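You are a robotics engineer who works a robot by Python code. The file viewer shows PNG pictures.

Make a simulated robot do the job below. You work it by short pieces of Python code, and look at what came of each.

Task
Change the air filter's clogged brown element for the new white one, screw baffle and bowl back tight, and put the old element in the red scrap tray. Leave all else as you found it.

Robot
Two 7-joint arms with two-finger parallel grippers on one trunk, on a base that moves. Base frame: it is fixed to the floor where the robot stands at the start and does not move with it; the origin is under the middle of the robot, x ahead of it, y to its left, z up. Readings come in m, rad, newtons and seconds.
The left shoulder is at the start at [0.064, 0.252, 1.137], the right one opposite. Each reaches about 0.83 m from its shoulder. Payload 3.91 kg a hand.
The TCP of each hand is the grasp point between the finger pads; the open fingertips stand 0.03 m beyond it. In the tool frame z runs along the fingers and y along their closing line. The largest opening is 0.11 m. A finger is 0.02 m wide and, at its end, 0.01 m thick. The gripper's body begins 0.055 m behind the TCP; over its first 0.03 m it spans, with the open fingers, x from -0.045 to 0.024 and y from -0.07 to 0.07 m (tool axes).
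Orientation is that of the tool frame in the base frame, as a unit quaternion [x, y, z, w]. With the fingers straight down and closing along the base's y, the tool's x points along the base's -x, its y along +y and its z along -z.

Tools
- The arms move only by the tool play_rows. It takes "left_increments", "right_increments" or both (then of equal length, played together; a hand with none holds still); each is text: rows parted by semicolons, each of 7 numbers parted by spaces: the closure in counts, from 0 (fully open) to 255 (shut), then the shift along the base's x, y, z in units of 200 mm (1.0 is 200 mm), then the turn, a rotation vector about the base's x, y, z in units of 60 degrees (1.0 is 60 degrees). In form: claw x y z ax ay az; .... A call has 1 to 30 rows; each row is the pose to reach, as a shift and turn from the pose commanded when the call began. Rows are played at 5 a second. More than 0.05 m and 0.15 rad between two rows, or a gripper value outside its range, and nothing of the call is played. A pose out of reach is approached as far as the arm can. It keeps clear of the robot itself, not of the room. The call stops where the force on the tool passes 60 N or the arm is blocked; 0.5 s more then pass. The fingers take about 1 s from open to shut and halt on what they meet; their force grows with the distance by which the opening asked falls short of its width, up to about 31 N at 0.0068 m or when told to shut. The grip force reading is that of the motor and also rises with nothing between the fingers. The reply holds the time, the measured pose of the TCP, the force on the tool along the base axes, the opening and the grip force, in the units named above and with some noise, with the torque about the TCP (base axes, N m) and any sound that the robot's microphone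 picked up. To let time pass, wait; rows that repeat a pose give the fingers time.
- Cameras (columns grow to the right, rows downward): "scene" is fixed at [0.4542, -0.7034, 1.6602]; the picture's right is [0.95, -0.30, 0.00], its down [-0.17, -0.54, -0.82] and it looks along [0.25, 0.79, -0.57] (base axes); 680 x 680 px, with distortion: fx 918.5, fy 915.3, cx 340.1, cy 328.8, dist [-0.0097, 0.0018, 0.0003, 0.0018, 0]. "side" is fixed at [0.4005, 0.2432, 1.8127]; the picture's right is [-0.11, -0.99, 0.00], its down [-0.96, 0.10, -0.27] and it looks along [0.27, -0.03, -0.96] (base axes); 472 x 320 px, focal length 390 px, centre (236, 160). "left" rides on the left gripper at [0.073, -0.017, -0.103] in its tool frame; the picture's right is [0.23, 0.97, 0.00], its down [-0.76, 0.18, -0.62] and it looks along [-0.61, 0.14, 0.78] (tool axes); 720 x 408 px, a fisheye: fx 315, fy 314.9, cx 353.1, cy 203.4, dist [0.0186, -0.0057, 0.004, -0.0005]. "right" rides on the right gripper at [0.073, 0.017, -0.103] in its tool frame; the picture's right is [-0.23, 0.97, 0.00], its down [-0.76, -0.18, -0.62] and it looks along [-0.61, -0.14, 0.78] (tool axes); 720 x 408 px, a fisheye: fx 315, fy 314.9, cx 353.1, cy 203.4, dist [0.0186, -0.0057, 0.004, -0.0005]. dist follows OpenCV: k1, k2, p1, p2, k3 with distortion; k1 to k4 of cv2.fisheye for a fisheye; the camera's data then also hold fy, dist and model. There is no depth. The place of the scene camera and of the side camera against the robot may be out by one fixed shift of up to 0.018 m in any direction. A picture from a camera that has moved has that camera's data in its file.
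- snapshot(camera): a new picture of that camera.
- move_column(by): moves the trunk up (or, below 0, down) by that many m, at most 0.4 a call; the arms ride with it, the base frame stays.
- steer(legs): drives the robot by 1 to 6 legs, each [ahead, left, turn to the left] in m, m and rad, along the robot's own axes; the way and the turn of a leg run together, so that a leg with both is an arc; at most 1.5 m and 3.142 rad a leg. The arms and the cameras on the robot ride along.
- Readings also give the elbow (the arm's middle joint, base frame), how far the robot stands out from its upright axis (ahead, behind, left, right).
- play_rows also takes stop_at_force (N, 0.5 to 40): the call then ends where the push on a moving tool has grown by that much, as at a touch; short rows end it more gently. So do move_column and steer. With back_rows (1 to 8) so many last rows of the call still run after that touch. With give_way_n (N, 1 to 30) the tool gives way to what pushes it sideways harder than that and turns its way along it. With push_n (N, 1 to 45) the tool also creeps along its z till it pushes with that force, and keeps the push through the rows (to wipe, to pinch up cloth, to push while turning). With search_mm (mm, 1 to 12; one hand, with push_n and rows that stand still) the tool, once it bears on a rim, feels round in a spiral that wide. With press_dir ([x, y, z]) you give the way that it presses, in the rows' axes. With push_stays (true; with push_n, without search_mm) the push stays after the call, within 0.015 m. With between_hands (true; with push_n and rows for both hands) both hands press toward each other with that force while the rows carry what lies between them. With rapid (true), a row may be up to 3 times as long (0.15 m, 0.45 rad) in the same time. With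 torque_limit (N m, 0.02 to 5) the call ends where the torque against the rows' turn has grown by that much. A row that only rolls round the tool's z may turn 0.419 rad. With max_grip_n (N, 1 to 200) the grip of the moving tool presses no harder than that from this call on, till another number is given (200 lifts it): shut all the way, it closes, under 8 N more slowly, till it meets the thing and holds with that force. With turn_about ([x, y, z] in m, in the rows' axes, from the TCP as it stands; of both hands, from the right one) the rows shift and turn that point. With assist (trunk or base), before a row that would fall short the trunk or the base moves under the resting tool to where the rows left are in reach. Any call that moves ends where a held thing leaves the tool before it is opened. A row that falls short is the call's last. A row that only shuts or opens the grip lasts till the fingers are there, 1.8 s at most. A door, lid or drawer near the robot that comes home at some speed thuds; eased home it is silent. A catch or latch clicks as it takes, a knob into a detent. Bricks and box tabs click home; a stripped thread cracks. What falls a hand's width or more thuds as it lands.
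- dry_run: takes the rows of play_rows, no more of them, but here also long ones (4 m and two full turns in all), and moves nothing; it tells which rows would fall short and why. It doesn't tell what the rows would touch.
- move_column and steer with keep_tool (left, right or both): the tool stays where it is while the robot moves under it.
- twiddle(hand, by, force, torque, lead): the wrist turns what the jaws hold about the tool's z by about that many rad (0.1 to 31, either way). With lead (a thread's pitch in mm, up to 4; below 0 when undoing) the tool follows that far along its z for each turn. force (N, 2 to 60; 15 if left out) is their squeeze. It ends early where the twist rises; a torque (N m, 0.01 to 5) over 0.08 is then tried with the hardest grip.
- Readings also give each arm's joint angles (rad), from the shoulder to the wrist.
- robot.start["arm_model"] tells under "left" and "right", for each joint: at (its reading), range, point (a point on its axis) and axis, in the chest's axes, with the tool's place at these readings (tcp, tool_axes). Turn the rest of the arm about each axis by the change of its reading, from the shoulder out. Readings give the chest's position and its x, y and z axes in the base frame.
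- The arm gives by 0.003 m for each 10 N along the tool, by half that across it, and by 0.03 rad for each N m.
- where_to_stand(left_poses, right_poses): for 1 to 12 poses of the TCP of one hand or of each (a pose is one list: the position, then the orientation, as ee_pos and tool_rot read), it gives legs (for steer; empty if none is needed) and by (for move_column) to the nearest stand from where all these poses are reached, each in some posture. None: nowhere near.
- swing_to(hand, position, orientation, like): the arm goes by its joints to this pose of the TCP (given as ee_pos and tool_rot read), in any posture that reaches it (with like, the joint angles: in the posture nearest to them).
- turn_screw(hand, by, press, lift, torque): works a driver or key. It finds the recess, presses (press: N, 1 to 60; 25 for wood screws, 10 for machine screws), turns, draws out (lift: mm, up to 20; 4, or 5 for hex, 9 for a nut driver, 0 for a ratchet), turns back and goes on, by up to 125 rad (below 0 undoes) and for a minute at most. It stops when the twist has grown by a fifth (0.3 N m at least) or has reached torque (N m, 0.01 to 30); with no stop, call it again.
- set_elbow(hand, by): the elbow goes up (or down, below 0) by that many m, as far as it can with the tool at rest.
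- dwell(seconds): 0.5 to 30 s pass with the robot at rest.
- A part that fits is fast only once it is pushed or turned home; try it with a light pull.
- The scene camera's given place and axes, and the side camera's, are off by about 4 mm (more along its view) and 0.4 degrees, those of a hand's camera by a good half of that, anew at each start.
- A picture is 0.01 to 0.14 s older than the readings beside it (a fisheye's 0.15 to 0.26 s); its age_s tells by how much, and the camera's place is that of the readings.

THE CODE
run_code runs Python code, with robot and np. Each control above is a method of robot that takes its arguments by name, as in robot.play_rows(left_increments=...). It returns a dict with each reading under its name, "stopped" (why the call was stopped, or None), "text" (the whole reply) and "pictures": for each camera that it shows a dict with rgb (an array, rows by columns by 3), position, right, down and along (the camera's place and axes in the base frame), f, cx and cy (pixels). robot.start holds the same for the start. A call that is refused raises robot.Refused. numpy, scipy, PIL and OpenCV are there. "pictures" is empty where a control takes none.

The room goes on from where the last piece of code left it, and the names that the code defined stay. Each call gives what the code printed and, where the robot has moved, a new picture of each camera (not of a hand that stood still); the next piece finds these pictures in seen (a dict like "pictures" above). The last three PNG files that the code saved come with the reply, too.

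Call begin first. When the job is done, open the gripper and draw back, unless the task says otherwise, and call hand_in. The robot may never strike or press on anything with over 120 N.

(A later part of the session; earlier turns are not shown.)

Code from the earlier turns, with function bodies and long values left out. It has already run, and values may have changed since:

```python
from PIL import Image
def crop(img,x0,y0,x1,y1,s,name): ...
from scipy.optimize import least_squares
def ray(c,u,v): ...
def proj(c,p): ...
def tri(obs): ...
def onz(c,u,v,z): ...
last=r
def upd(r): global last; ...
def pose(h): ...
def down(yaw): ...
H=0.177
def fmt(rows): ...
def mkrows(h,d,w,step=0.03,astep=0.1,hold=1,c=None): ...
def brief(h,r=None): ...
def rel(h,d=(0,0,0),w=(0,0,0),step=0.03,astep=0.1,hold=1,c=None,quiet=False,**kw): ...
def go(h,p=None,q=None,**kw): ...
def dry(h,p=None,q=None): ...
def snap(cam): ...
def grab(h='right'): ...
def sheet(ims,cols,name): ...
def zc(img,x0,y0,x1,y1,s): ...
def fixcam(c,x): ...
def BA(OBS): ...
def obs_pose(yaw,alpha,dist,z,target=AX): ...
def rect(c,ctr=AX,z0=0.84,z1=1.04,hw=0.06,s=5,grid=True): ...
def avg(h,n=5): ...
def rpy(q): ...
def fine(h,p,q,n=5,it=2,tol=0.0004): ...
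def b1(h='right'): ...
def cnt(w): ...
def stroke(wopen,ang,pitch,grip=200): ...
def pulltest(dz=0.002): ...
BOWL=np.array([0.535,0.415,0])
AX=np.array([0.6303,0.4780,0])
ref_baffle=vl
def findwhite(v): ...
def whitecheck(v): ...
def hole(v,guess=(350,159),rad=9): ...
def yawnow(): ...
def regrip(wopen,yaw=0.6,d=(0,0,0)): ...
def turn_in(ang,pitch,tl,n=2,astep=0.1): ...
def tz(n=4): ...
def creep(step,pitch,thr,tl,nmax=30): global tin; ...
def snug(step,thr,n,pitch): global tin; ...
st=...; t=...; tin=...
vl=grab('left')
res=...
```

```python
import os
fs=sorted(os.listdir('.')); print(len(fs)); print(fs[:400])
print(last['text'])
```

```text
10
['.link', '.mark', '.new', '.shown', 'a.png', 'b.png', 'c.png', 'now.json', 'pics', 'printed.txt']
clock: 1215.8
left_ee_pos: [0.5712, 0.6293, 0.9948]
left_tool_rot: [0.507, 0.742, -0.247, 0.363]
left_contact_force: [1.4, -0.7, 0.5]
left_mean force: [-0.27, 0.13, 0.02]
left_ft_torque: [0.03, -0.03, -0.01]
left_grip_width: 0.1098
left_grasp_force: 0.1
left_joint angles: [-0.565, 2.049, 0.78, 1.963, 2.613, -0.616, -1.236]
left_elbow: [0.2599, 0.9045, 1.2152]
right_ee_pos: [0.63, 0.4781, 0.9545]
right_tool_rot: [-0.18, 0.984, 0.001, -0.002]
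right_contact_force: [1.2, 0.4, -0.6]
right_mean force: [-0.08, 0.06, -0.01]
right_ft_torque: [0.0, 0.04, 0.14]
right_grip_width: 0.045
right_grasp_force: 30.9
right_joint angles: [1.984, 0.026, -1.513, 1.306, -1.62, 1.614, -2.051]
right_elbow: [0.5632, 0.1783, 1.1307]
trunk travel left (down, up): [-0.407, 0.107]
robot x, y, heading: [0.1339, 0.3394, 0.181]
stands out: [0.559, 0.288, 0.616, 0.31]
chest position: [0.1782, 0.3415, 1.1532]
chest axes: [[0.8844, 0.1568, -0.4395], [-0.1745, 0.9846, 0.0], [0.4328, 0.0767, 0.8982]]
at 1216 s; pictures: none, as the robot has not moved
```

```python
rel('right',c=cnt(0.075),hold=4,quiet=True)
rel('right',w=[0,0,-1.2-yawnow()],astep=0.14,hold=3,quiet=True);b1()
now=[grab('left') for i in range(4)]
A=rect(ref_baffle,hw=0.04,z0=0.835,z1=0.975,s=7,grid=False)
Bs=np.mean([rect(v,hw=0.04,z0=0.835,z1=0.975,s=7,grid=False).astype(float) for v in now],0).astype(np.uint8)
sheet([A,Bs],2,'a.png')
from scipy import ndimage as ndi
def shift(Ia,Ib,box,feat):
    x0,y0,x1,y1=box; a=feat(Ia.astype(float)); b=feat(Ib.astype(float))
    def cost(s):
        bb=ndi.shift(b,(-s[1],-s[0]),order=1)[y0:y1,x0:x1]; aa=a[y0:y1,x0:x1]
        aa=(aa-aa.mean())/aa.std(); bb=(bb-bb.mean())/bb.std()
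        return (aa-bb).ravel()
    s=least_squares(cost,[0.5,0.5],diff_step=None,x_scale=1,jac='3-point'); return s.x/7,np.sqrt(np.mean(s.fun**2))
blue=lambda I: I[...,2]-(I[...,0]+I[...,1])/2
gray=lambda I: I.mean(2)
yel=lambda I: (I[...,0]+I[...,1])/2-I[...,2]
print('baffle',shift(A,Bs,(170,50,440,225),blue))
print('baffle top',shift(A,Bs,(190,50,420,120),blue))
print('plug',shift(A,Bs,(130,690,330,930),yel))
print('block edge',shift(A,Bs,(50,615,480,700),gray))
```

```text
p [0.6298 0.4782 0.9541] yaw -1.208 F [0.3, 0.3, -0.1] T [0.01, 0.02, 0.01] w 0.0747 j7 -0.476  
baffle (array([0.9529, 0.2378]), np.float64(0.22742854463276255))
baffle top (array([0.9875, 0.6767]), np.float64(0.20044250311799428))
plug (array([0.7738, 0.1016]), np.float64(0.036281795020000764))
block edge (array([1.2135, 0.7993]), np.float64(0.5779520708176595))
at 1223 s; pictures: scene, right, side, a.png
```

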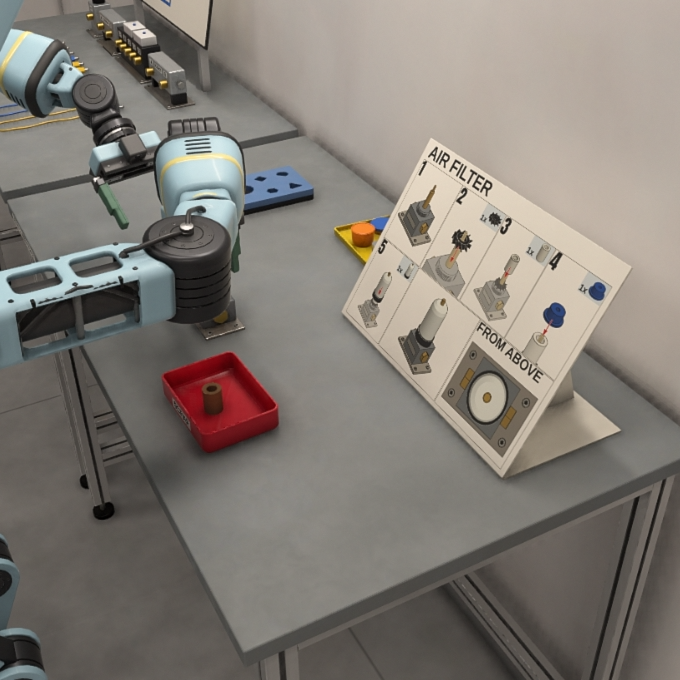

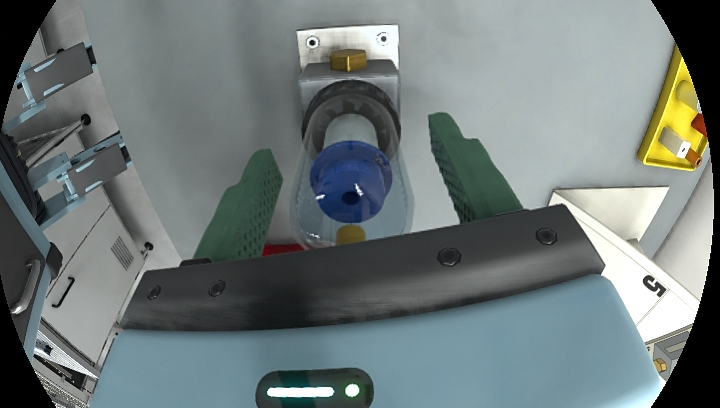

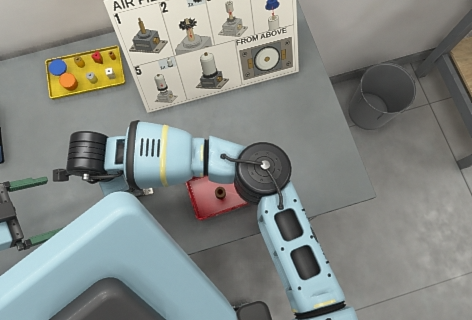

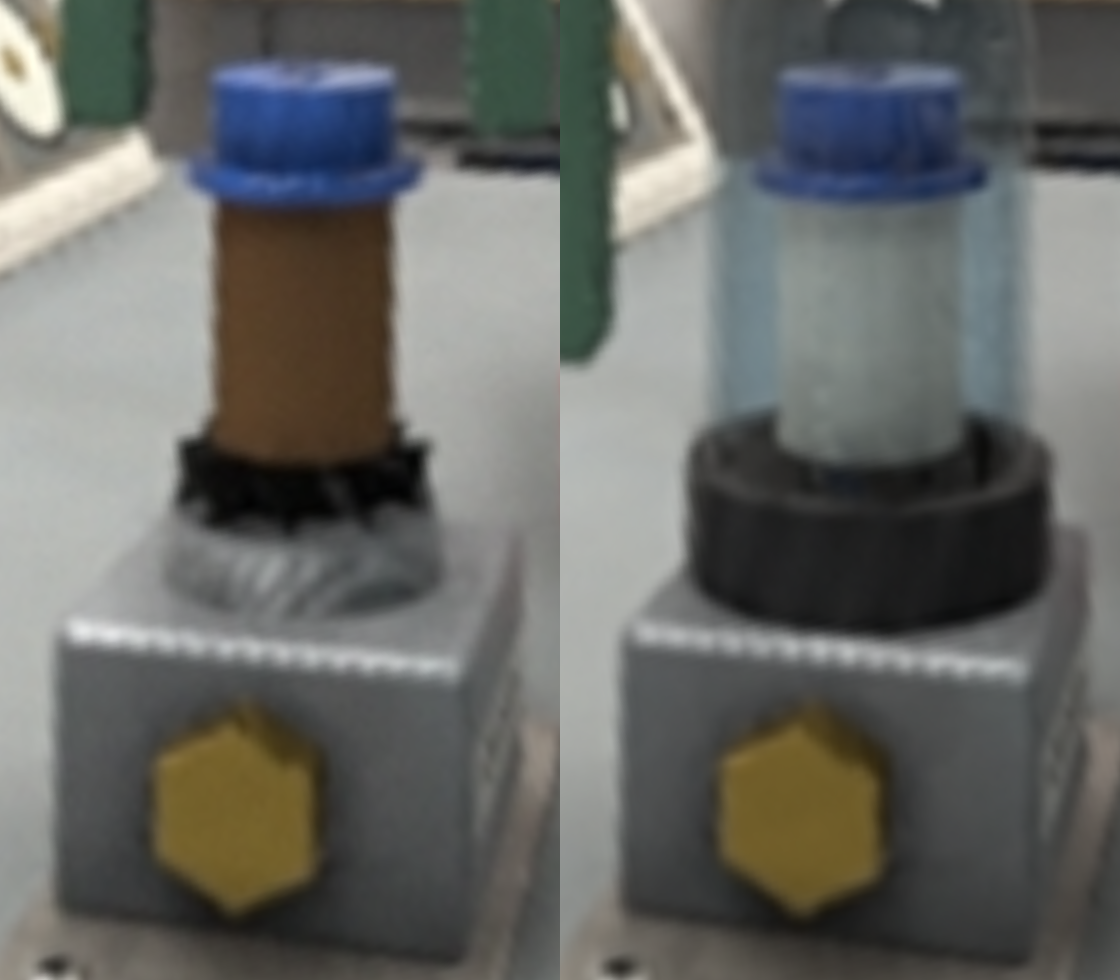

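```python
rel('right',c=cnt(0.055),hold=2,quiet=True)
regrip(0.055,yaw=0.0)
print(snug(0.03,0.5,30,0.002))
```

```text
p [0.6301 0.4781 0.9544] yaw 0.010 F [-1.1, -0.4, 0.3] T [-0.09, -0.21, 0.03] w 0.0455 j7 -1.696  
tot 18.531 T 0.178 F [0.8, 1.2, 0.0] -1.663 0.0455 
tot 18.551 T 0.205 F [-0.8, 0.5, -0.7] -1.642 0.0455 
tot 18.587 T 0.223 F [0.6, 0.2, 0.3] -1.606 0.0455 
tot 18.613 T 0.255 F [-0.4, 0.3, 0.3] -1.58 0.0455 
tot 18.645 T 0.280 F [0.6, -0.4, 0.3] -1.548 0.0455 
tot 18.671 T 0.300 F [0.1, 0.4, 0.3] -1.52 0.0455 
tot 18.702 T 0.330 F [-1.1, -0.6, -0.8] -1.491 0.0455 
tot 18.732 T 0.353 F [1.4, 0.2, 2.2] -1.461 0.0455 
tot 18.760 T 0.340 F [-0.1, 0.5, 1.3] -1.431 0.0455 
tot 18.788 T 0.385 F [-0.1, 0.5, 0.3] -1.405 0.0455 
tot 18.820 T 0.383 F [-0.5, 1.1, 0.4] -1.37 0.0455 
tot 18.849 T 0.353 F [1.5, 0.2, -0.4] -1.342 0.0455 
tot 18.877 T 0.497 F [-1.8, 0.2, -0.2] -1.314 0.0455 
tot 18.900 T 0.738 F [-0.9, 0.7, -0.5] -1.292 0.0451 
tight
at 1262 s; pictures: scene, right, side
```

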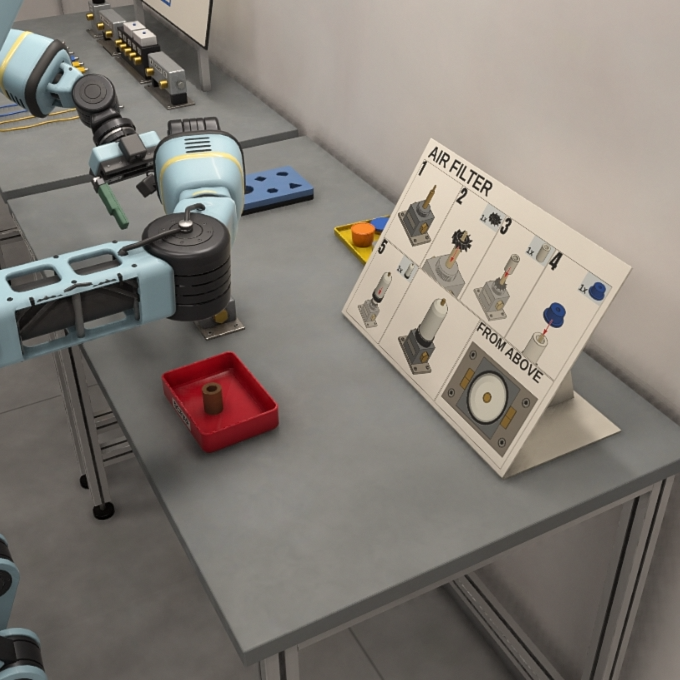

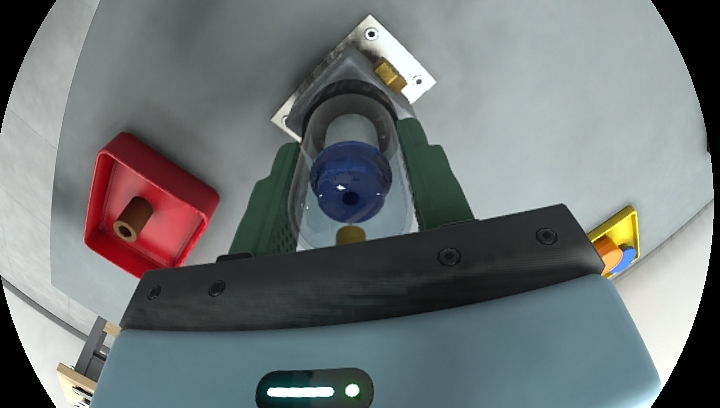

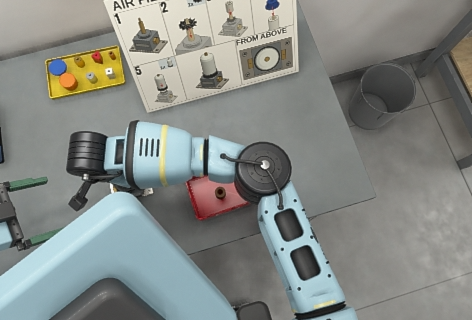

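```python
SND=[]
_upd0=upd
def upd(r):
    global last
    if 'right_ee_pos' in r: last=r
    for l in r['text'].split('\n'):
        if not l.startswith(('left_','right_','clock','trunk','robot x','stands','chest','right joints allow','left joints allow','stopped in','taken')) and l.strip():
            SND.append((r.get('clock'),l)); print('  NOTE',r.get('clock'),l)
    return r
y0=yawnow()
rel('right',w=[0,0,0.05],astep=0.02,hold=2,quiet=True);b1()
rel('right',d=[0,0,0.0003],w=[0,0,0.6-yawnow()],astep=0.06,hold=3,quiet=True);b1()
tot=yawnow()-y0
for s in range(5):
    if not stroke(0.057,3.0,0.002): break
    tot+=3.0
print(tot)
```

```text
p [0.6297 0.4782 0.9543] yaw -0.378 F [-1.9, 0.7, -0.3] T [-0.07, -0.23, -0.4] w 0.0451 j7 -1.306  
p [0.6297 0.4778 0.9545] yaw 0.611 F [0.3, 0.4, -0.4] T [0.03, 0.01, -0.01] w 0.0451 j7 -2.295  
p [0.6303 0.4784 0.9547] yaw -2.390 F [-0.8, 0.3, 0.0] T [-0.02, 0.01, -0.03] w 0.0453 j7 0.702  
p [0.6293 0.4792 0.9545] yaw -0.889 F [-3.0, 0.1, -0.3] T [0.02, -0.02, -0.05] w 0.0453 j7 -0.801  
p [0.6299 0.4784 0.9543] yaw 0.616 F [-0.7, -0.6, 0.9] T [0.01, -0.01, 0.04] w 0.0453 j7 -2.302  
p [0.6299 0.4778 0.9552] yaw -2.385 F [1.4, 0.7, -0.8] T [0.01, -0.01, -0.02] w 0.0445 j7 0.696  
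p [0.6297 0.4778 0.9555] yaw -0.892 F [-0.7, -0.1, -0.3] T [-0.02, 0.0, 0.04] w 0.0445 j7 -0.794  
p [0.6308 0.4782 0.9551] yaw 0.609 F [-0.2, -0.8, -1.0] T [0.03, -0.04, 0.0] w 0.0445 j7 -2.297  
p [0.6307 0.4782 0.9553] yaw -2.392 F [-0.8, -1.4, -0.7] T [0.23, -0.07, 0.01] w 0.0453 j7 0.707  
p [0.6314 0.4775 0.9575] yaw -0.891 F [-0.4, 0.1, 0.9] T [0.01, 0.04, 0.04] w 0.0453 j7 -0.799  
p [0.6314 0.4778 0.9578] yaw 0.616 F [1.8, 0.7, 0.4] T [-0.21, 0.12, 0.0] w 0.0453 j7 -2.306  
p [0.6303 0.4787 0.9574] yaw -2.385 F [0.9, -0.4, 0.0] T [0.02, 0.04, -0.01] w 0.0451 j7 0.696  
p [0.6299 0.4784 0.9577] yaw -0.887 F [0.1, -0.8, -0.4] T [-0.03, -0.01, 0.0] w 0.0451 j7 -0.801  
p [0.6294 0.478  0.9563] yaw 0.614 F [-1.0, -3.8, 0.5] T [0.01, -0.03, -0.05] w 0.0451 j7 -2.297  
p [0.6305 0.4785 0.9581] yaw -2.388 F [0.4, -0.7, -0.9] T [-0.01, -0.02, 0.04] w 0.0447 j7 0.7  
p [0.6303 0.4785 0.9585] yaw -0.887 F [1.0, 0.7, 0.7] T [0.0, 0.0, 0.01] w 0.0447 j7 -0.796  
p [0.6294 0.4775 0.9586] yaw 0.611 F [0.2, -0.4, -0.6] T [0.0, 0.01, -0.05] w 0.0447 j7 -2.297  
16.003694470291467
at 1338 s; pictures: scene, right, side
```

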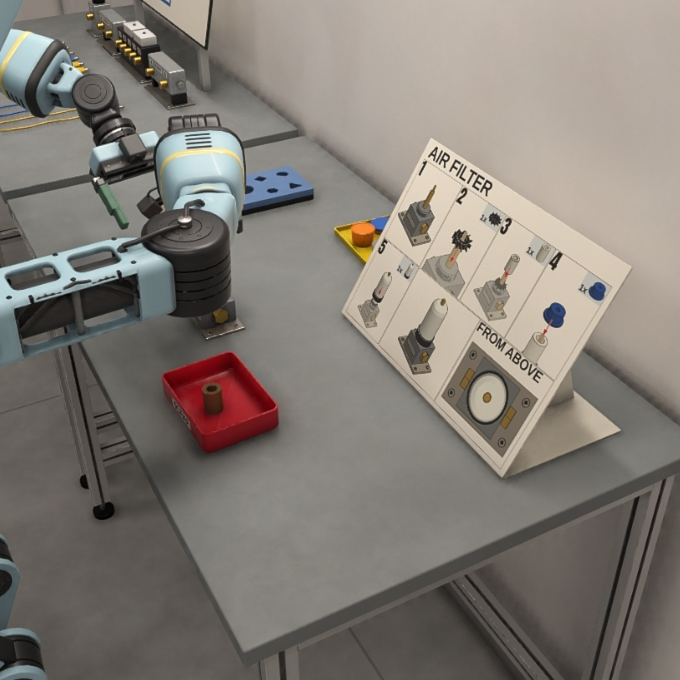

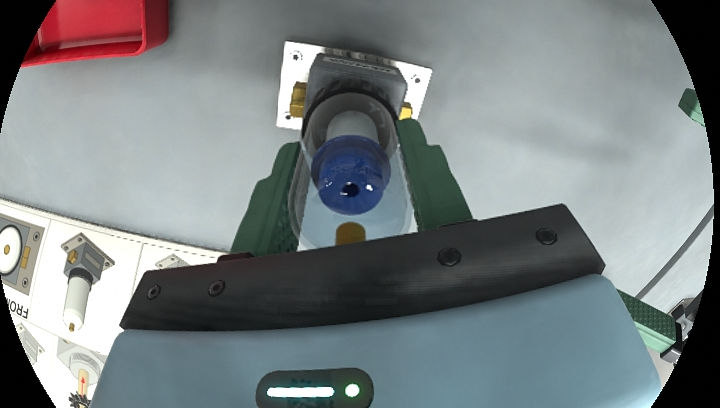

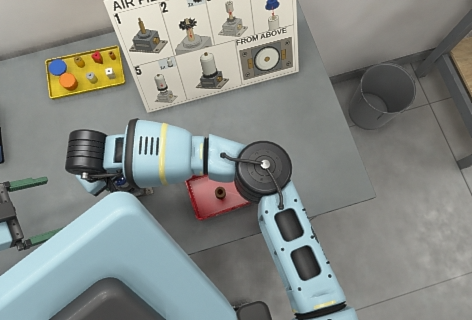

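```python
stroke(0.057,3.4,0.002); tot+=3.4
free=pulltest(0.003); print(free)
if free:
    for dz in [0.004,0.035,0.05]:
        rel('right',d=[0,0,dz],step=0.004,hold=2,stop_at_force=4,quiet=True); b1()
        if last['stopped']: break
vl=grab('left');Image.fromarray(rect(vl,hw=0.05,z0=0.87,z1=1.03,s=6)).save('a.png')
```

```text
p [0.6292 0.4775 0.9582] yaw -2.790 F [0.1, 0.1, 0.2] T [0.01, -0.03, -0.01] w 0.0451 j7 1.105  
p [0.6296 0.4773 0.9586] yaw -1.091 F [-1.8, -1.3, 0.4] T [-0.02, -0.01, -0.01] w 0.0451 j7 -0.593  
p [0.6299 0.4781 0.9603] yaw 0.612 F [0.0, 0.7, -0.6] T [-0.02, 0.0, 0.01] w 0.0451 j7 -2.302  
pull p [0.6292 0.4796 0.9624] yaw 0.609 F [0.2, 0.4, -0.5] T [-0.01, -0.02, 0.01] w 0.0451 j7 -2.302  
True
p [0.6304 0.4778 0.9666] yaw 0.609 F [0.0, 0.1, -1.0] T [0.01, 0.0, 0.0] w 0.0451 j7 -2.302  
p [0.6305 0.4789 1.0024] yaw 0.609 F [-0.4, 0.8, -0.8] T [0.0, 0.02, 0.01] w 0.0451 j7 -2.304  
p [0.6311 0.478  1.053 ] yaw 0.609 F [-0.6, 0.4, -0.6] T [-0.01, 0.0, 0.0] w 0.0451 j7 -2.316
at 1361 s; pictures: scene, right, side, a.png
```

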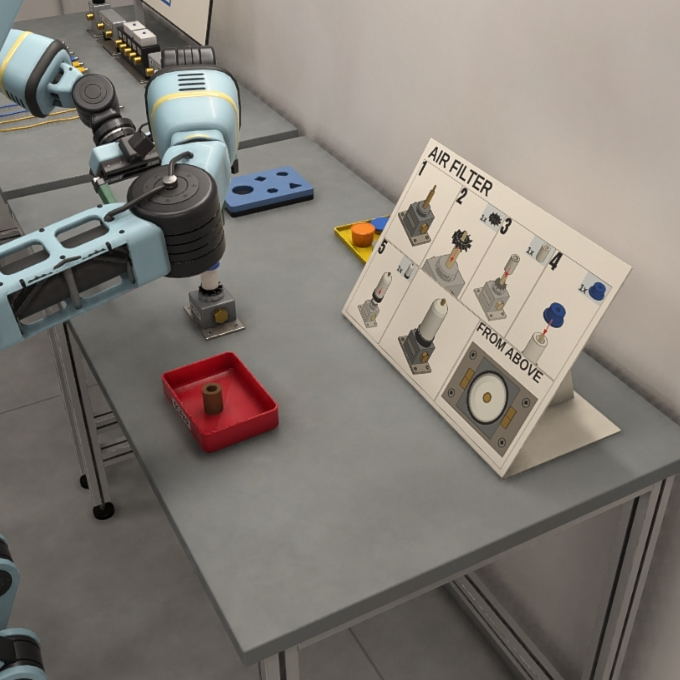

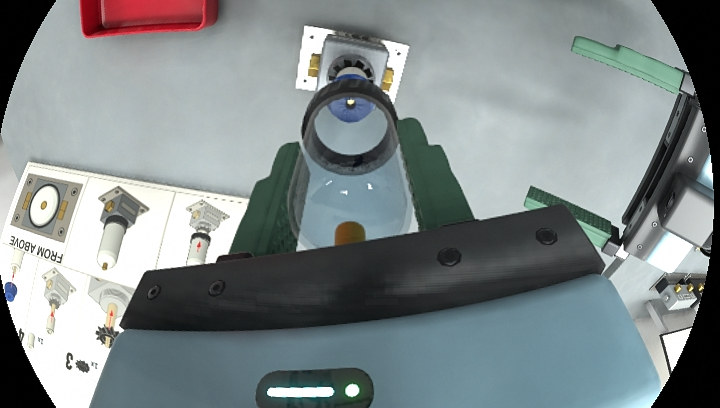

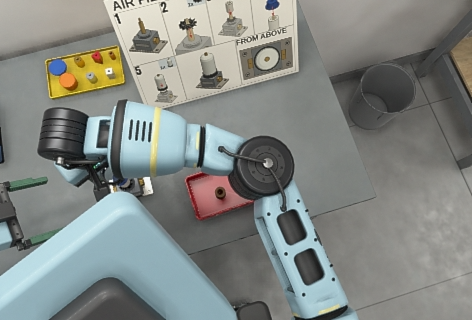

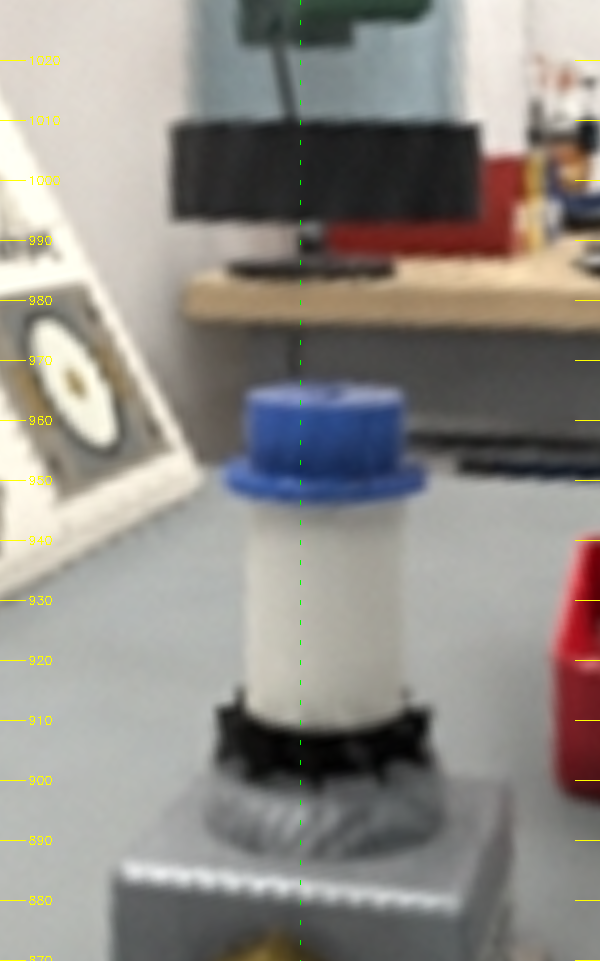

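```python
go('right',BOWL+[0,0,1.05],down(H),step=0.02,hold=1,quiet=True);b1()
go('right',BOWL+[0,0,0.925],down(H),step=0.015,hold=2,quiet=True);b1()
r=rel('right',d=[0,0,-0.024],step=0.001,hold=1,stop_at_force=3,quiet=True);b1()
assert r['stopped']
bowl_put=pose('right')
rel('right',c=cnt(0.07),hold=4,quiet=True); bowl_open=grab('right')
rel('right',d=[0,0,0.125],step=0.015,hold=1,quiet=True);b1()
go('right',AX+[0,0,1.035],down(-1.2),astep=0.12,hold=2,c=cnt(0.045),quiet=True);b1()
go('right',AX+[0,0,0.987],down(-1.2),step=0.006,hold=3,stop_at_force=4,quiet=True);b1()
def height(ref=ref_baffle):
    now=[grab('left') for i in range(4)]
    A=rect(ref,hw=0.04,z0=0.835,z1=0.975,s=7,grid=False)
    Bs=np.mean([rect(v,hw=0.04,z0=0.835,z1=0.975,s=7,grid=False).astype(float) for v in now],0).astype(np.uint8)
    print('baffle',shift(A,Bs,(170,50,440,185),blue))
    print('baffle top',shift(A,Bs,(190,50,420,120),blue))
    print('plug',shift(A,Bs,(130,690,330,930),yel))
    print('neck',shift(A,Bs,(150,550,460,690),gray))
    return A,Bs,now
A,Bs,after1=height()
sheet([A,Bs],2,'a.png')
vtop1=grab('right')
```

```text
p [0.5338 0.4144 1.0498] yaw 0.178 F [0.2, -0.4, -0.8] T [-0.02, -0.01, -0.01] w 0.0451 j7 -1.522  
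p [0.5352 0.416  0.9242] yaw 0.178 F [-0.4, 0.4, -0.6] T [-0.05, 0.01, -0.03] w 0.0451 j7 -1.532  
p [0.5352 0.4158 0.9111] yaw 0.178 F [0.0, 0.0, 1.0] T [0.02, 0.0, 0.04] w 0.0451 j7 -1.534 stopped in row 17 (right hand): the force on the tool changed by as much as was asked; the commanded pose now lies on the row's line, as far along as the tool got 
p [0.5355 0.4163 1.0365] yaw 0.178 F [0.7, 0.2, 0.1] T [-0.03, -0.01, -0.02] w 0.0701 j7 -1.529  
p [0.6296 0.4762 1.035 ] yaw -1.198 F [0.0, -0.5, -0.2] T [-0.01, 0.0, 0.01] w 0.0453 j7 -0.49  
p [0.6297 0.4797 0.9858] yaw -1.198 F [0.9, -0.5, 0.4] T [-0.03, 0.02, -0.02] w 0.0453 j7 -0.49  
baffle (array([0.7961, 0.1866]), np.float64(0.09507770931637327))
baffle top (array([0.8287, 0.3281]), np.float64(0.0892596372900642))
plug (array([0.7769, 0.0928]), np.float64(0.037066726001911354))
neck (array([0.798 , 0.0536]), np.float64(0.09372512034065382))
at 1382 s; pictures: scene, right, side, a.png
```

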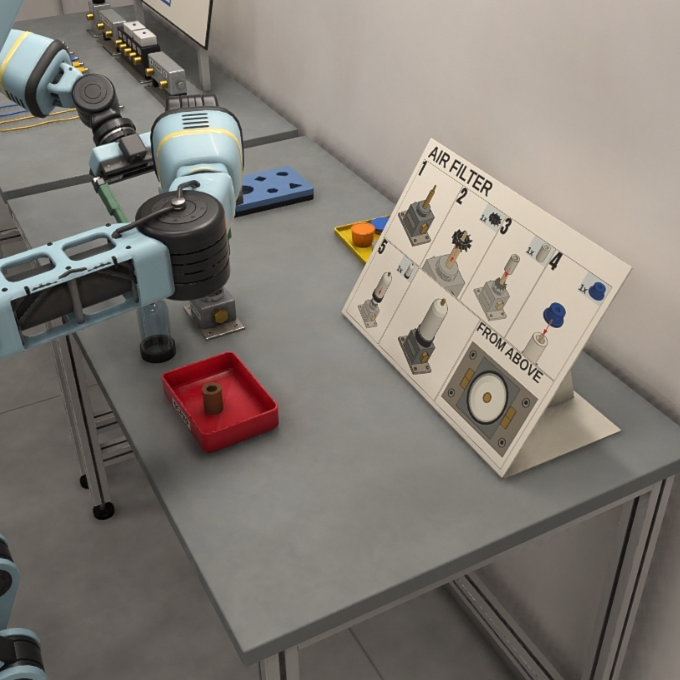

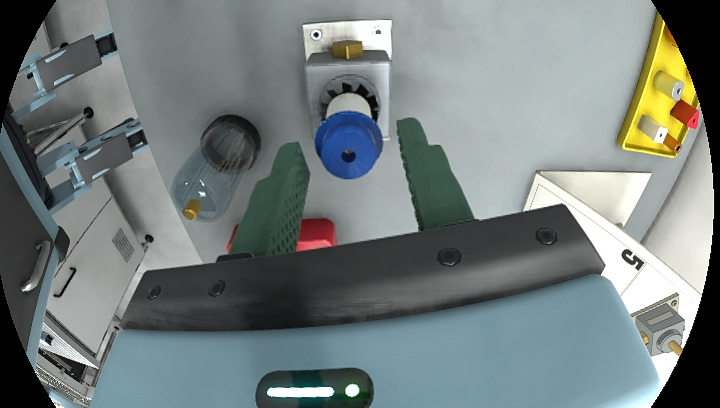

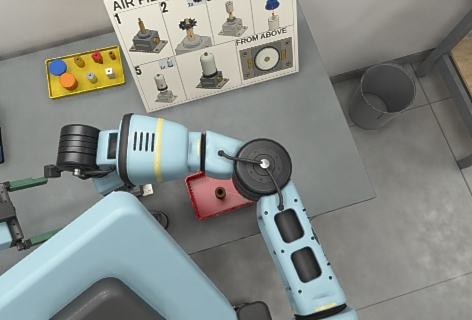

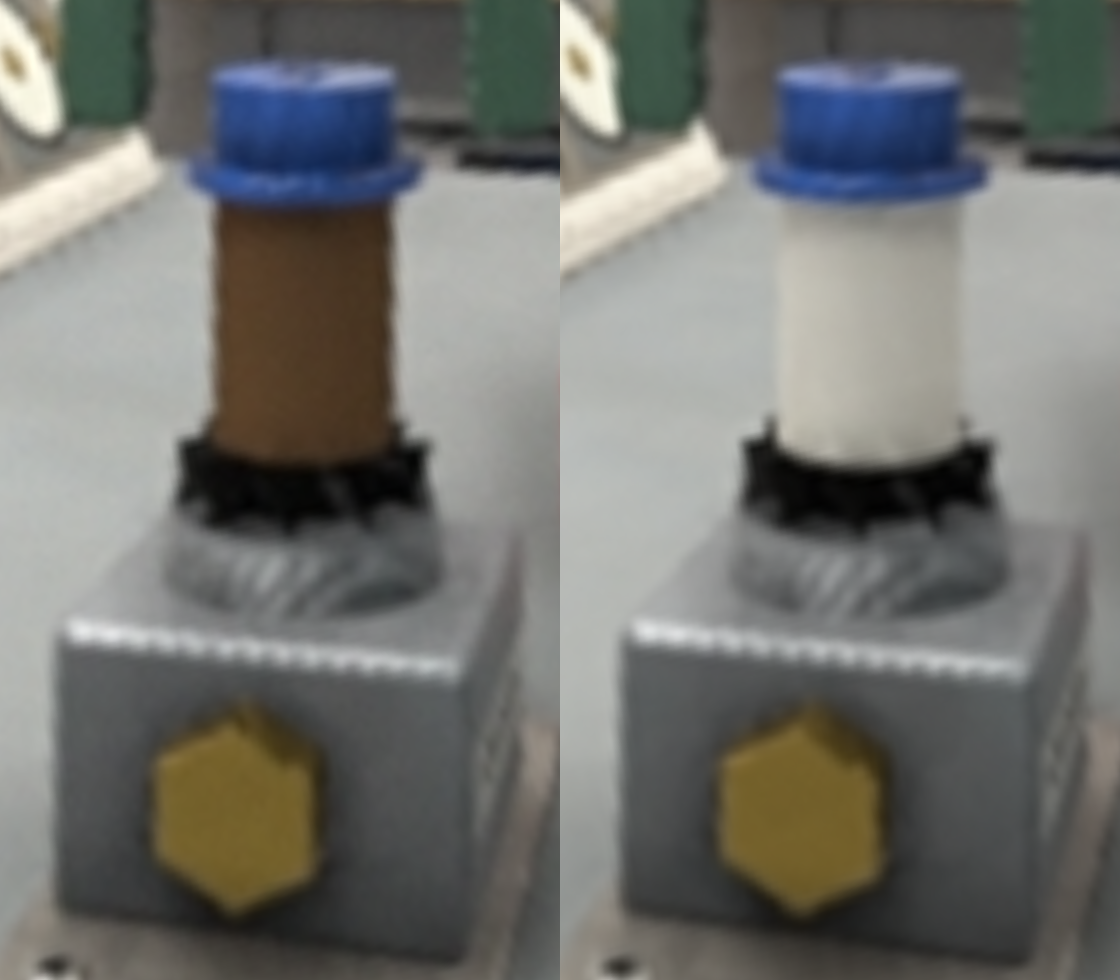

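```python
go('right',[0.6303,0.4781,0.9835],down(-2.575),astep=0.12,hold=3,quiet=True);b1()
rel('right',c=255,hold=5,max_grip_n=12,quiet=True);b1()
rel('right',c=255,hold=4,max_grip_n=200,quiet=True);b1()
print('T0',tz(6))
rel('right',d=[0,0,0.0035],step=0.001,hold=5,quiet=True);b1();print(last.get('right_mean force'))
rel('right',d=[0,0,-0.0035],step=0.001,hold=4,quiet=True);b1()
y0=yawnow()
for i in range(10):
    rel('right',w=[0,0,0.01],hold=2,quiet=True)
    T=tz(5); print('back %.3f T %.3f'%(yawnow()-y0,T),last['right_grip_width'],last['right_contact_force'])
```

```text
p [0.6314 0.4777 0.9851] yaw -2.576 F [0.2, -0.7, 0.1] T [0.01, -0.02, 0.0] w 0.0453 j7 0.888  
p [0.6315 0.4777 0.9848] yaw -2.574 F [-1.4, 1.2, 0.1] T [-0.03, 0.06, 0.0] w 0.0242 j7 0.883  
p [0.6315 0.4777 0.9848] yaw -2.578 F [-1.3, 4.2, -0.4] T [-0.16, 0.01, 0.13] w 0.0242 j7 0.888  
T0 0.075
p [0.6315 0.4778 0.9848] yaw -2.580 F [-1.0, 4.4, -7.0] T [-0.13, -0.05, 0.07] w 0.0242 j7 0.89  
[-1.74, 3.89, -5.9]
p [0.6315 0.4778 0.9848] yaw -2.578 F [-1.6, 5.0, 0.7] T [-0.19, -0.01, 0.07] w 0.0242 j7 0.888  
back 0.010 T -0.002 0.0242 [-2.8, 4.2, -0.5]
back 0.020 T -0.052 0.0242 [-3.1, 1.6, -0.2]
back 0.029 T -0.050 0.0242 [-2.5, 3.3, -1.0]
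back 0.039 T -0.060 0.0237 [-1.0, 4.1, -1.0]
back 0.047 T -0.054 0.0237 [-2.2, 4.1, 0.2]
back 0.056 T -0.046 0.0237 [-0.4, 4.0, 0.5]
back 0.065 T -0.080 0.0237 [-0.2, 2.5, 0.1]
back 0.075 T -0.064 0.0237 [-1.7, 2.6, 0.1]
back 0.085 T -0.052 0.0237 [-1.0, 2.9, -0.1]
back 0.098 T -0.076 0.0237 [-2.5, 3.1, 0.4]
at 1421 s; pictures: scene, right, side
```

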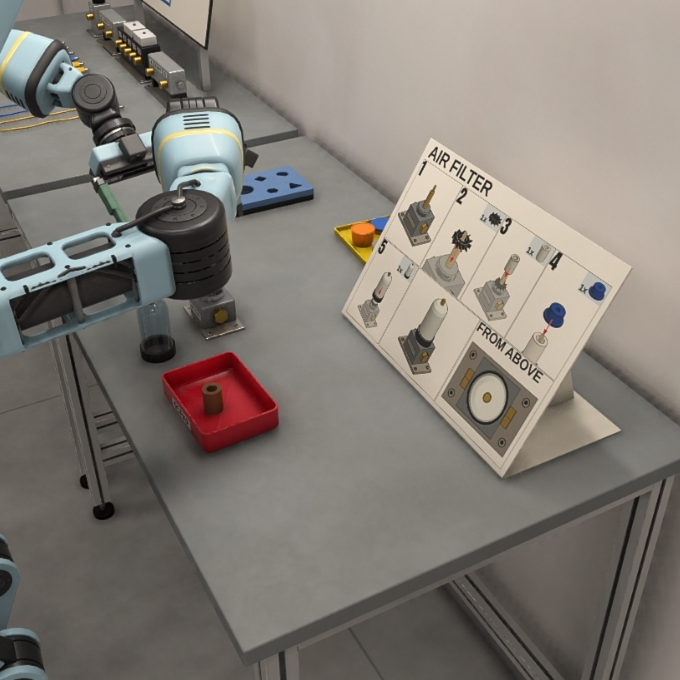

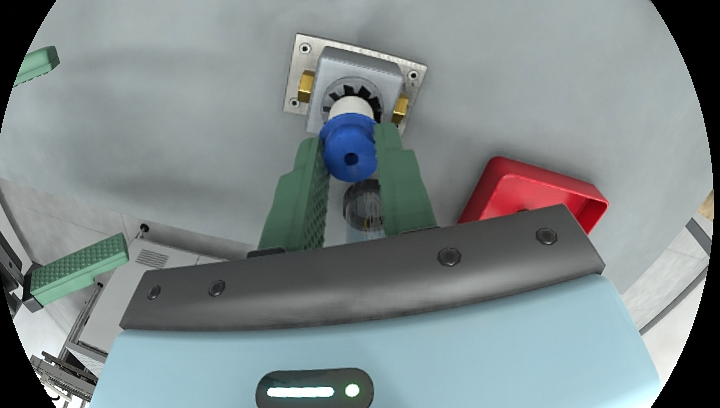

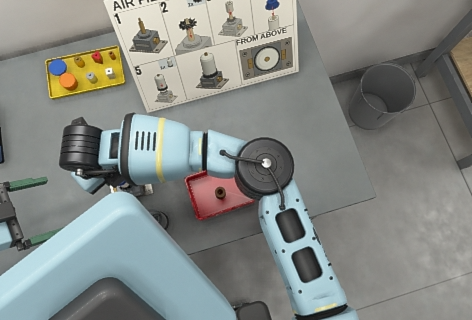

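```python
rel('right',d=[-0.0003,0.0006,0],hold=3,quiet=True);b1()
prof=[]
for i in range(44):
    rel('right',d=[0,0,0.001*0.05/6.283],w=[0,0,0.05],astep=0.017,hold=2,quiet=True)
    T=tz(5); prof.append((yawnow()-y0,T,last['right_grip_width']))
print(np.array(prof))
b1()
```

```text
p [0.6315 0.4779 0.9847] yaw -2.480 F [-0.3, 0.8, 0.2] T [-0.02, -0.01, 0.03] w 0.0237 j7 0.794  
[[ 0.1474 -0.088   0.0237]
 [ 0.2006 -0.092   0.0242]
 [ 0.2481 -0.108   0.0242]
 [ 0.2965 -0.108   0.0239]
 [ 0.3492 -0.104   0.024 ]
 [ 0.3984 -0.094   0.0244]
 [ 0.4467 -0.096   0.0245]
 [ 0.4996 -0.092   0.0246]
 [ 0.549  -0.098   0.0244]
 [ 0.5956 -0.082   0.0244]
 [ 0.6516 -0.084   0.0245]
 [ 0.6988 -0.086   0.0246]
 [ 0.7488 -0.066   0.0246]
 [ 0.7973 -0.066   0.0247]
 [ 0.8457 -0.068   0.0247]
 [ 0.8995 -0.074   0.0246]
 [ 0.9505 -0.082   0.0246]
 [ 0.9985 -0.018   0.0243]
 [ 1.0495 -0.046   0.0243]
 [ 1.0933 -0.034   0.0239]
 [ 1.1471 -0.02    0.024 ]
 [ 1.194  -0.058   0.0239]
 [ 1.2452 -0.068   0.0239]
 [ 1.2952 -0.088   0.0236]
 [ 1.3496 -0.102   0.0239]
 [ 1.4013 -0.098   0.0239]
 [ 1.4462 -0.094   0.0239]
 [ 1.4956 -0.096   0.0239]
 [ 1.5485 -0.068   0.0239]
 [ 1.5968 -0.088   0.0239]
 [ 1.6487 -0.088   0.0239]
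 [ 1.6953 -0.058   0.0239]
 [ 1.7481 -0.082   0.0239]
 [ 1.7982 -0.062   0.0239]
 [ 1.8476 -0.07    0.0239]
 [ 1.8907 -0.052   0.0239]
 [ 1.9432 -0.044   0.0239]
 [ 1.9976 -0.082   0.0239]
 [ 2.0457 -0.048   0.0239]
 [ 2.0912 -0.068   0.0239]
 [ 2.1446 -0.046   0.0239]
 [ 2.1913 -0.036   0.0239]
 [ 2.2423 -0.028   0.0239]
 [ 2.2949 -0.078   0.0239]]
p [0.6304 0.4792 0.9837] yaw -0.283 F [-1.8, 2.3, 0.3] T [-0.2, 0.06, -0.04] w 0.0239 j7 -1.41
at 1559 s; pictures: scene, right, side
```

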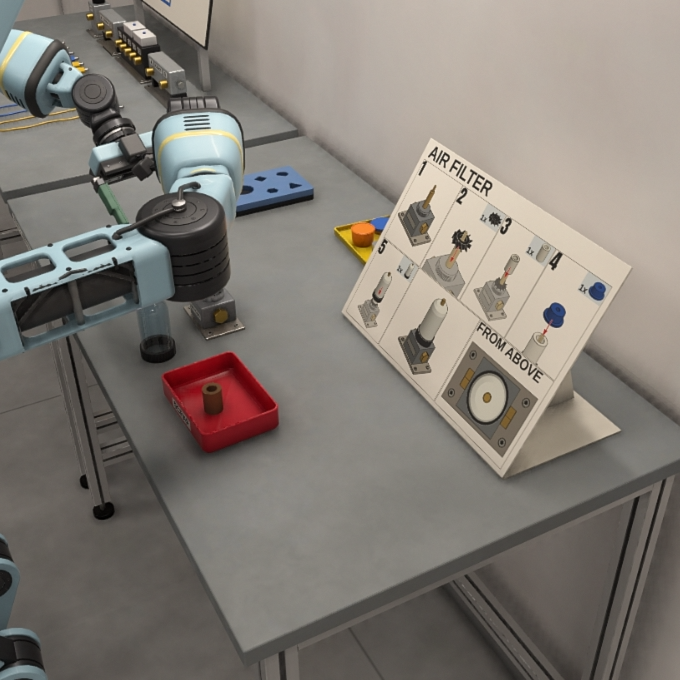

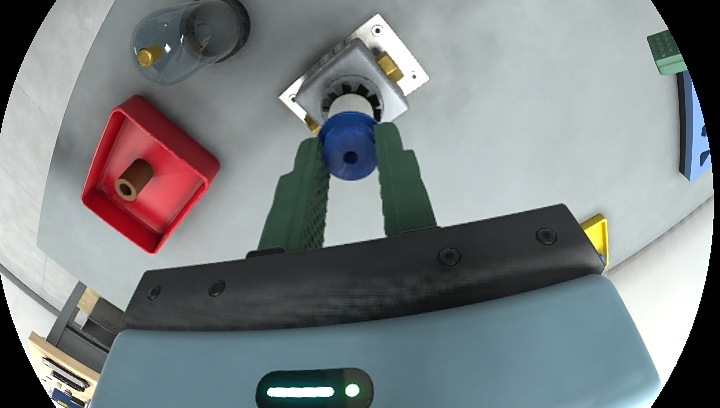

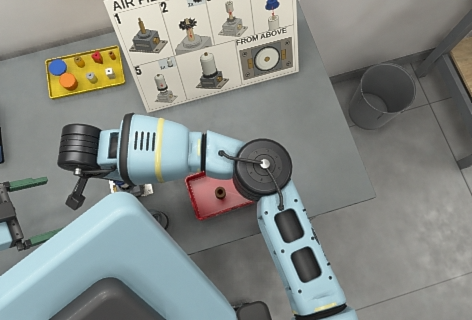

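```python
def measure():
    rel('right',c=cnt(0.045),hold=4,quiet=True)
    go('right',AX+[0,0,0.987],down(-1.2),astep=0.12,hold=3,quiet=True)
    A,Bs,now=height()
    v=grab('right')
    return Bs,now,v
B2,after2,vtop2=measure()
print('against last'); _=height(after1[0])
sheet([zc(v['rgb'],305,60,395,190,7) for v in (vtop1,vtop2)],2,'a.png')
```

```text
baffle (array([ 0.8408, -0.0502]), np.float64(0.08442169973749472))
baffle top (array([0.8911, 0.0546]), np.float64(0.08086621372606978))
plug (array([0.7796, 0.1119]), np.float64(0.033980777812803585))
neck (array([0.8084, 0.0685]), np.float64(0.10184638086618643))
against last
baffle (array([ 0.0722, -0.21  ]), np.float64(0.09229012486115327))
baffle top (array([ 0.0657, -0.2346]), np.float64(0.086397118305192))
plug (array([0.0225, 0.0669]), np.float64(0.035154484270634646))
neck (array([0.0262, 0.0303]), np.float64(0.08384137732426607))
at 1567 s; pictures: scene, right, side, a.png
```

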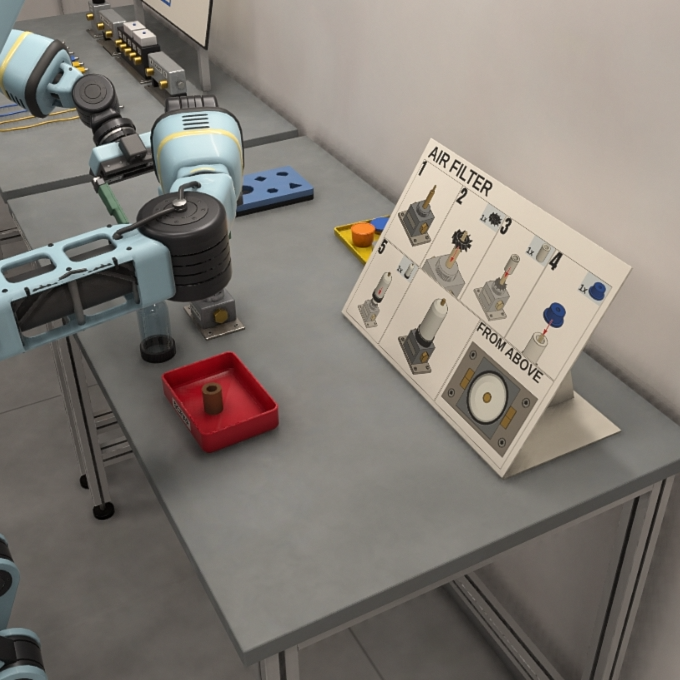

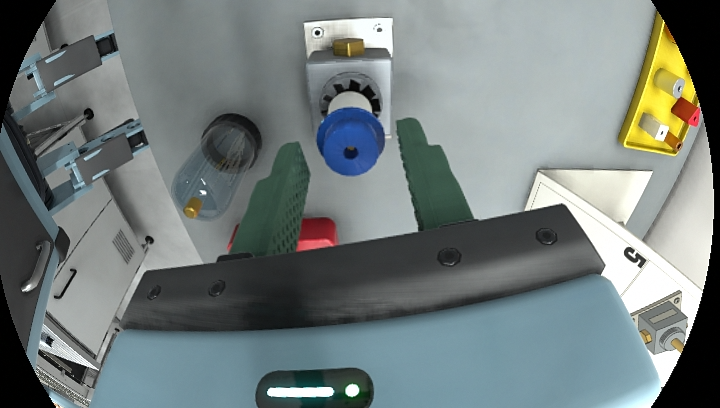

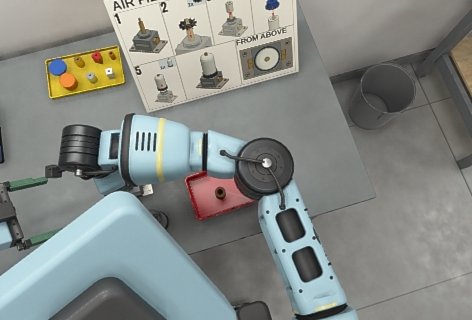

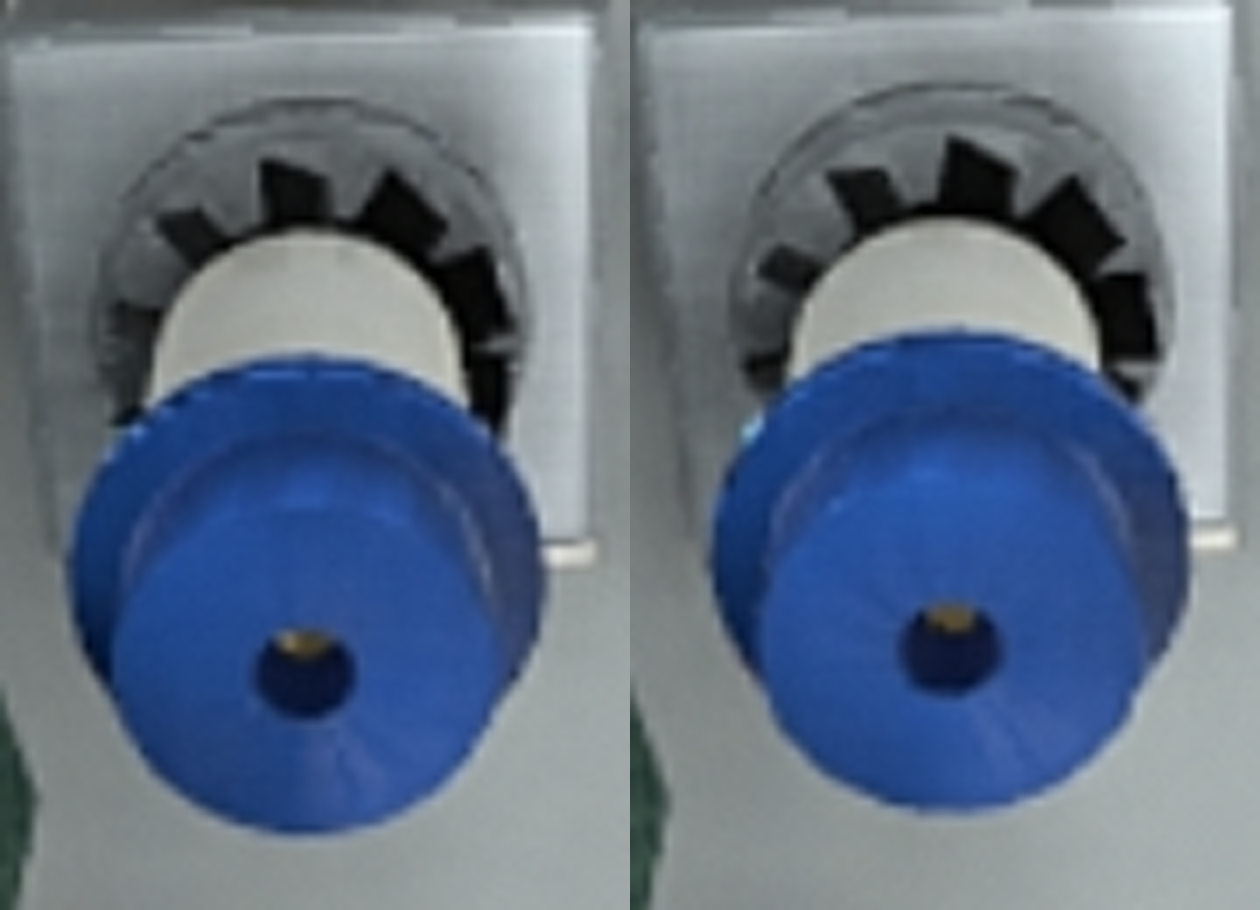

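```python
go('right',[0.6303,0.4783,0.983],down(-0.283),astep=0.12,hold=3,quiet=True);b1()
rel('right',c=255,hold=5,max_grip_n=12,quiet=True);b1()
rel('right',c=255,hold=4,max_grip_n=200,quiet=True);b1()
y0=yawnow();prof2=[]
for i in range(66):
    rel('right',d=[0,0,-0.001*0.03/6.283],w=[0,0,-0.03],astep=0.015,hold=2,quiet=True)
    T=tz(4); prof2.append((y0-yawnow(),T,last['right_grip_width']))
    if T>0.22 or (i>3 and np.mean([p[1] for p in prof2[-3:]])>0.18) or SND: break
print(np.array(prof2)); b1(); print(SND)
```

```text
p [0.6307 0.4779 0.9827] yaw -0.283 F [0.6, 0.2, 0.3] T [0.02, -0.01, -0.02] w 0.0448 j7 -1.407  
p [0.6293 0.4776 0.9832] yaw -0.283 F [-0.4, -3.1, 0.0] T [0.05, 0.02, -0.01] w 0.0245 j7 -1.401  
p [0.6294 0.4776 0.9832] yaw -0.283 F [-0.5, -2.9, 0.0] T [-0.02, -0.02, -0.01] w 0.0238 j7 -1.401  
[[0.0283 0.07   0.0237]
 [0.0608 0.09   0.0237]
 [0.0871 0.0975 0.0237]
 [0.1138 0.06   0.0237]
 [0.1444 0.075  0.0237]
 [0.175  0.07   0.0237]
 [0.208  0.115  0.0237]
 [0.2347 0.085  0.0237]
 [0.2618 0.07   0.0237]
 [0.2929 0.09   0.0237]
 [0.3264 0.1025 0.0237]
 [0.358  0.09   0.0237]
 [0.3896 0.0875 0.0237]
 [0.4175 0.1025 0.0237]
 [0.4491 0.1025 0.0237]
 [0.4814 0.0925 0.0237]
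 [0.5074 0.105  0.0237]
 [0.5397 0.11   0.0238]
 [0.5683 0.105  0.0239]
 [0.597  0.1225 0.0239]
 [0.63   0.145  0.0239]
 [0.6596 0.0975 0.0239]
 [0.6864 0.085  0.0239]
 [0.7159 0.12   0.0239]
 [0.7499 0.1525 0.0239]
 [0.7804 0.13   0.0239]
 [0.8109 0.1    0.0239]
 [0.8387 0.0925 0.0239]
 [0.8675 0.1175 0.0239]
 [0.8936 0.1425 0.0239]
 [0.9252 0.135  0.0239]
 [0.9524 0.135  0.024 ]
 [0.9824 0.125  0.024 ]
 [1.0141 0.12   0.024 ]
 [1.0469 0.1275 0.024 ]
 [1.0753 0.11   0.024 ]
 [1.1081 0.1425 0.024 ]
 [1.1365 0.1525 0.024 ]
 [1.169  0.1425 0.024 ]
 [1.1973 0.1725 0.0241]
 [1.2242 0.1175 0.0241]
 [1.2539 0.1175 0.0241]
 [1.2878 0.14   0.0241]
 [1.3161 0.1475 0.0242]
 [1.3444 0.1125 0.0242]
 [1.3813 0.1375 0.0244]
 [1.4067 0.1475 0.0244]
 [1.4351 0.16   0.0244]
 [1.4663 0.1675 0.0248]
 [1.496  0.17   0.0248]
 [1.5232 0.15   0.0248]
 [1.5572 0.16   0.0249]
 [1.5844 0.125  0.0249]
 [1.6144 0.1575 0.0249]
 [1.6433 0.1225 0.0251]
 [1.6749 0.1575 0.0251]
 [1.7037 0.135  0.0251]
 [1.737  0.1425 0.0251]
 [1.7648 0.13   0.0252]
 [1.7926 0.1275 0.0252]
 [1.8275 0.12   0.0251]
 [1.8598 0.105  0.0251]
 [1.8911 0.0975 0.0251]
 [1.9144 0.1175 0.0249]
 [1.9475 0.1    0.0249]
 [1.9761 0.1175 0.0248]]
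p [0.6313 0.4777 0.9823] yaw -2.259 F [0.5, 0.5, 0.7] T [-0.02, -0.03, 0.09] w 0.0248 j7 0.571  
[]
at 1732 s; pictures: scene, right, side
```

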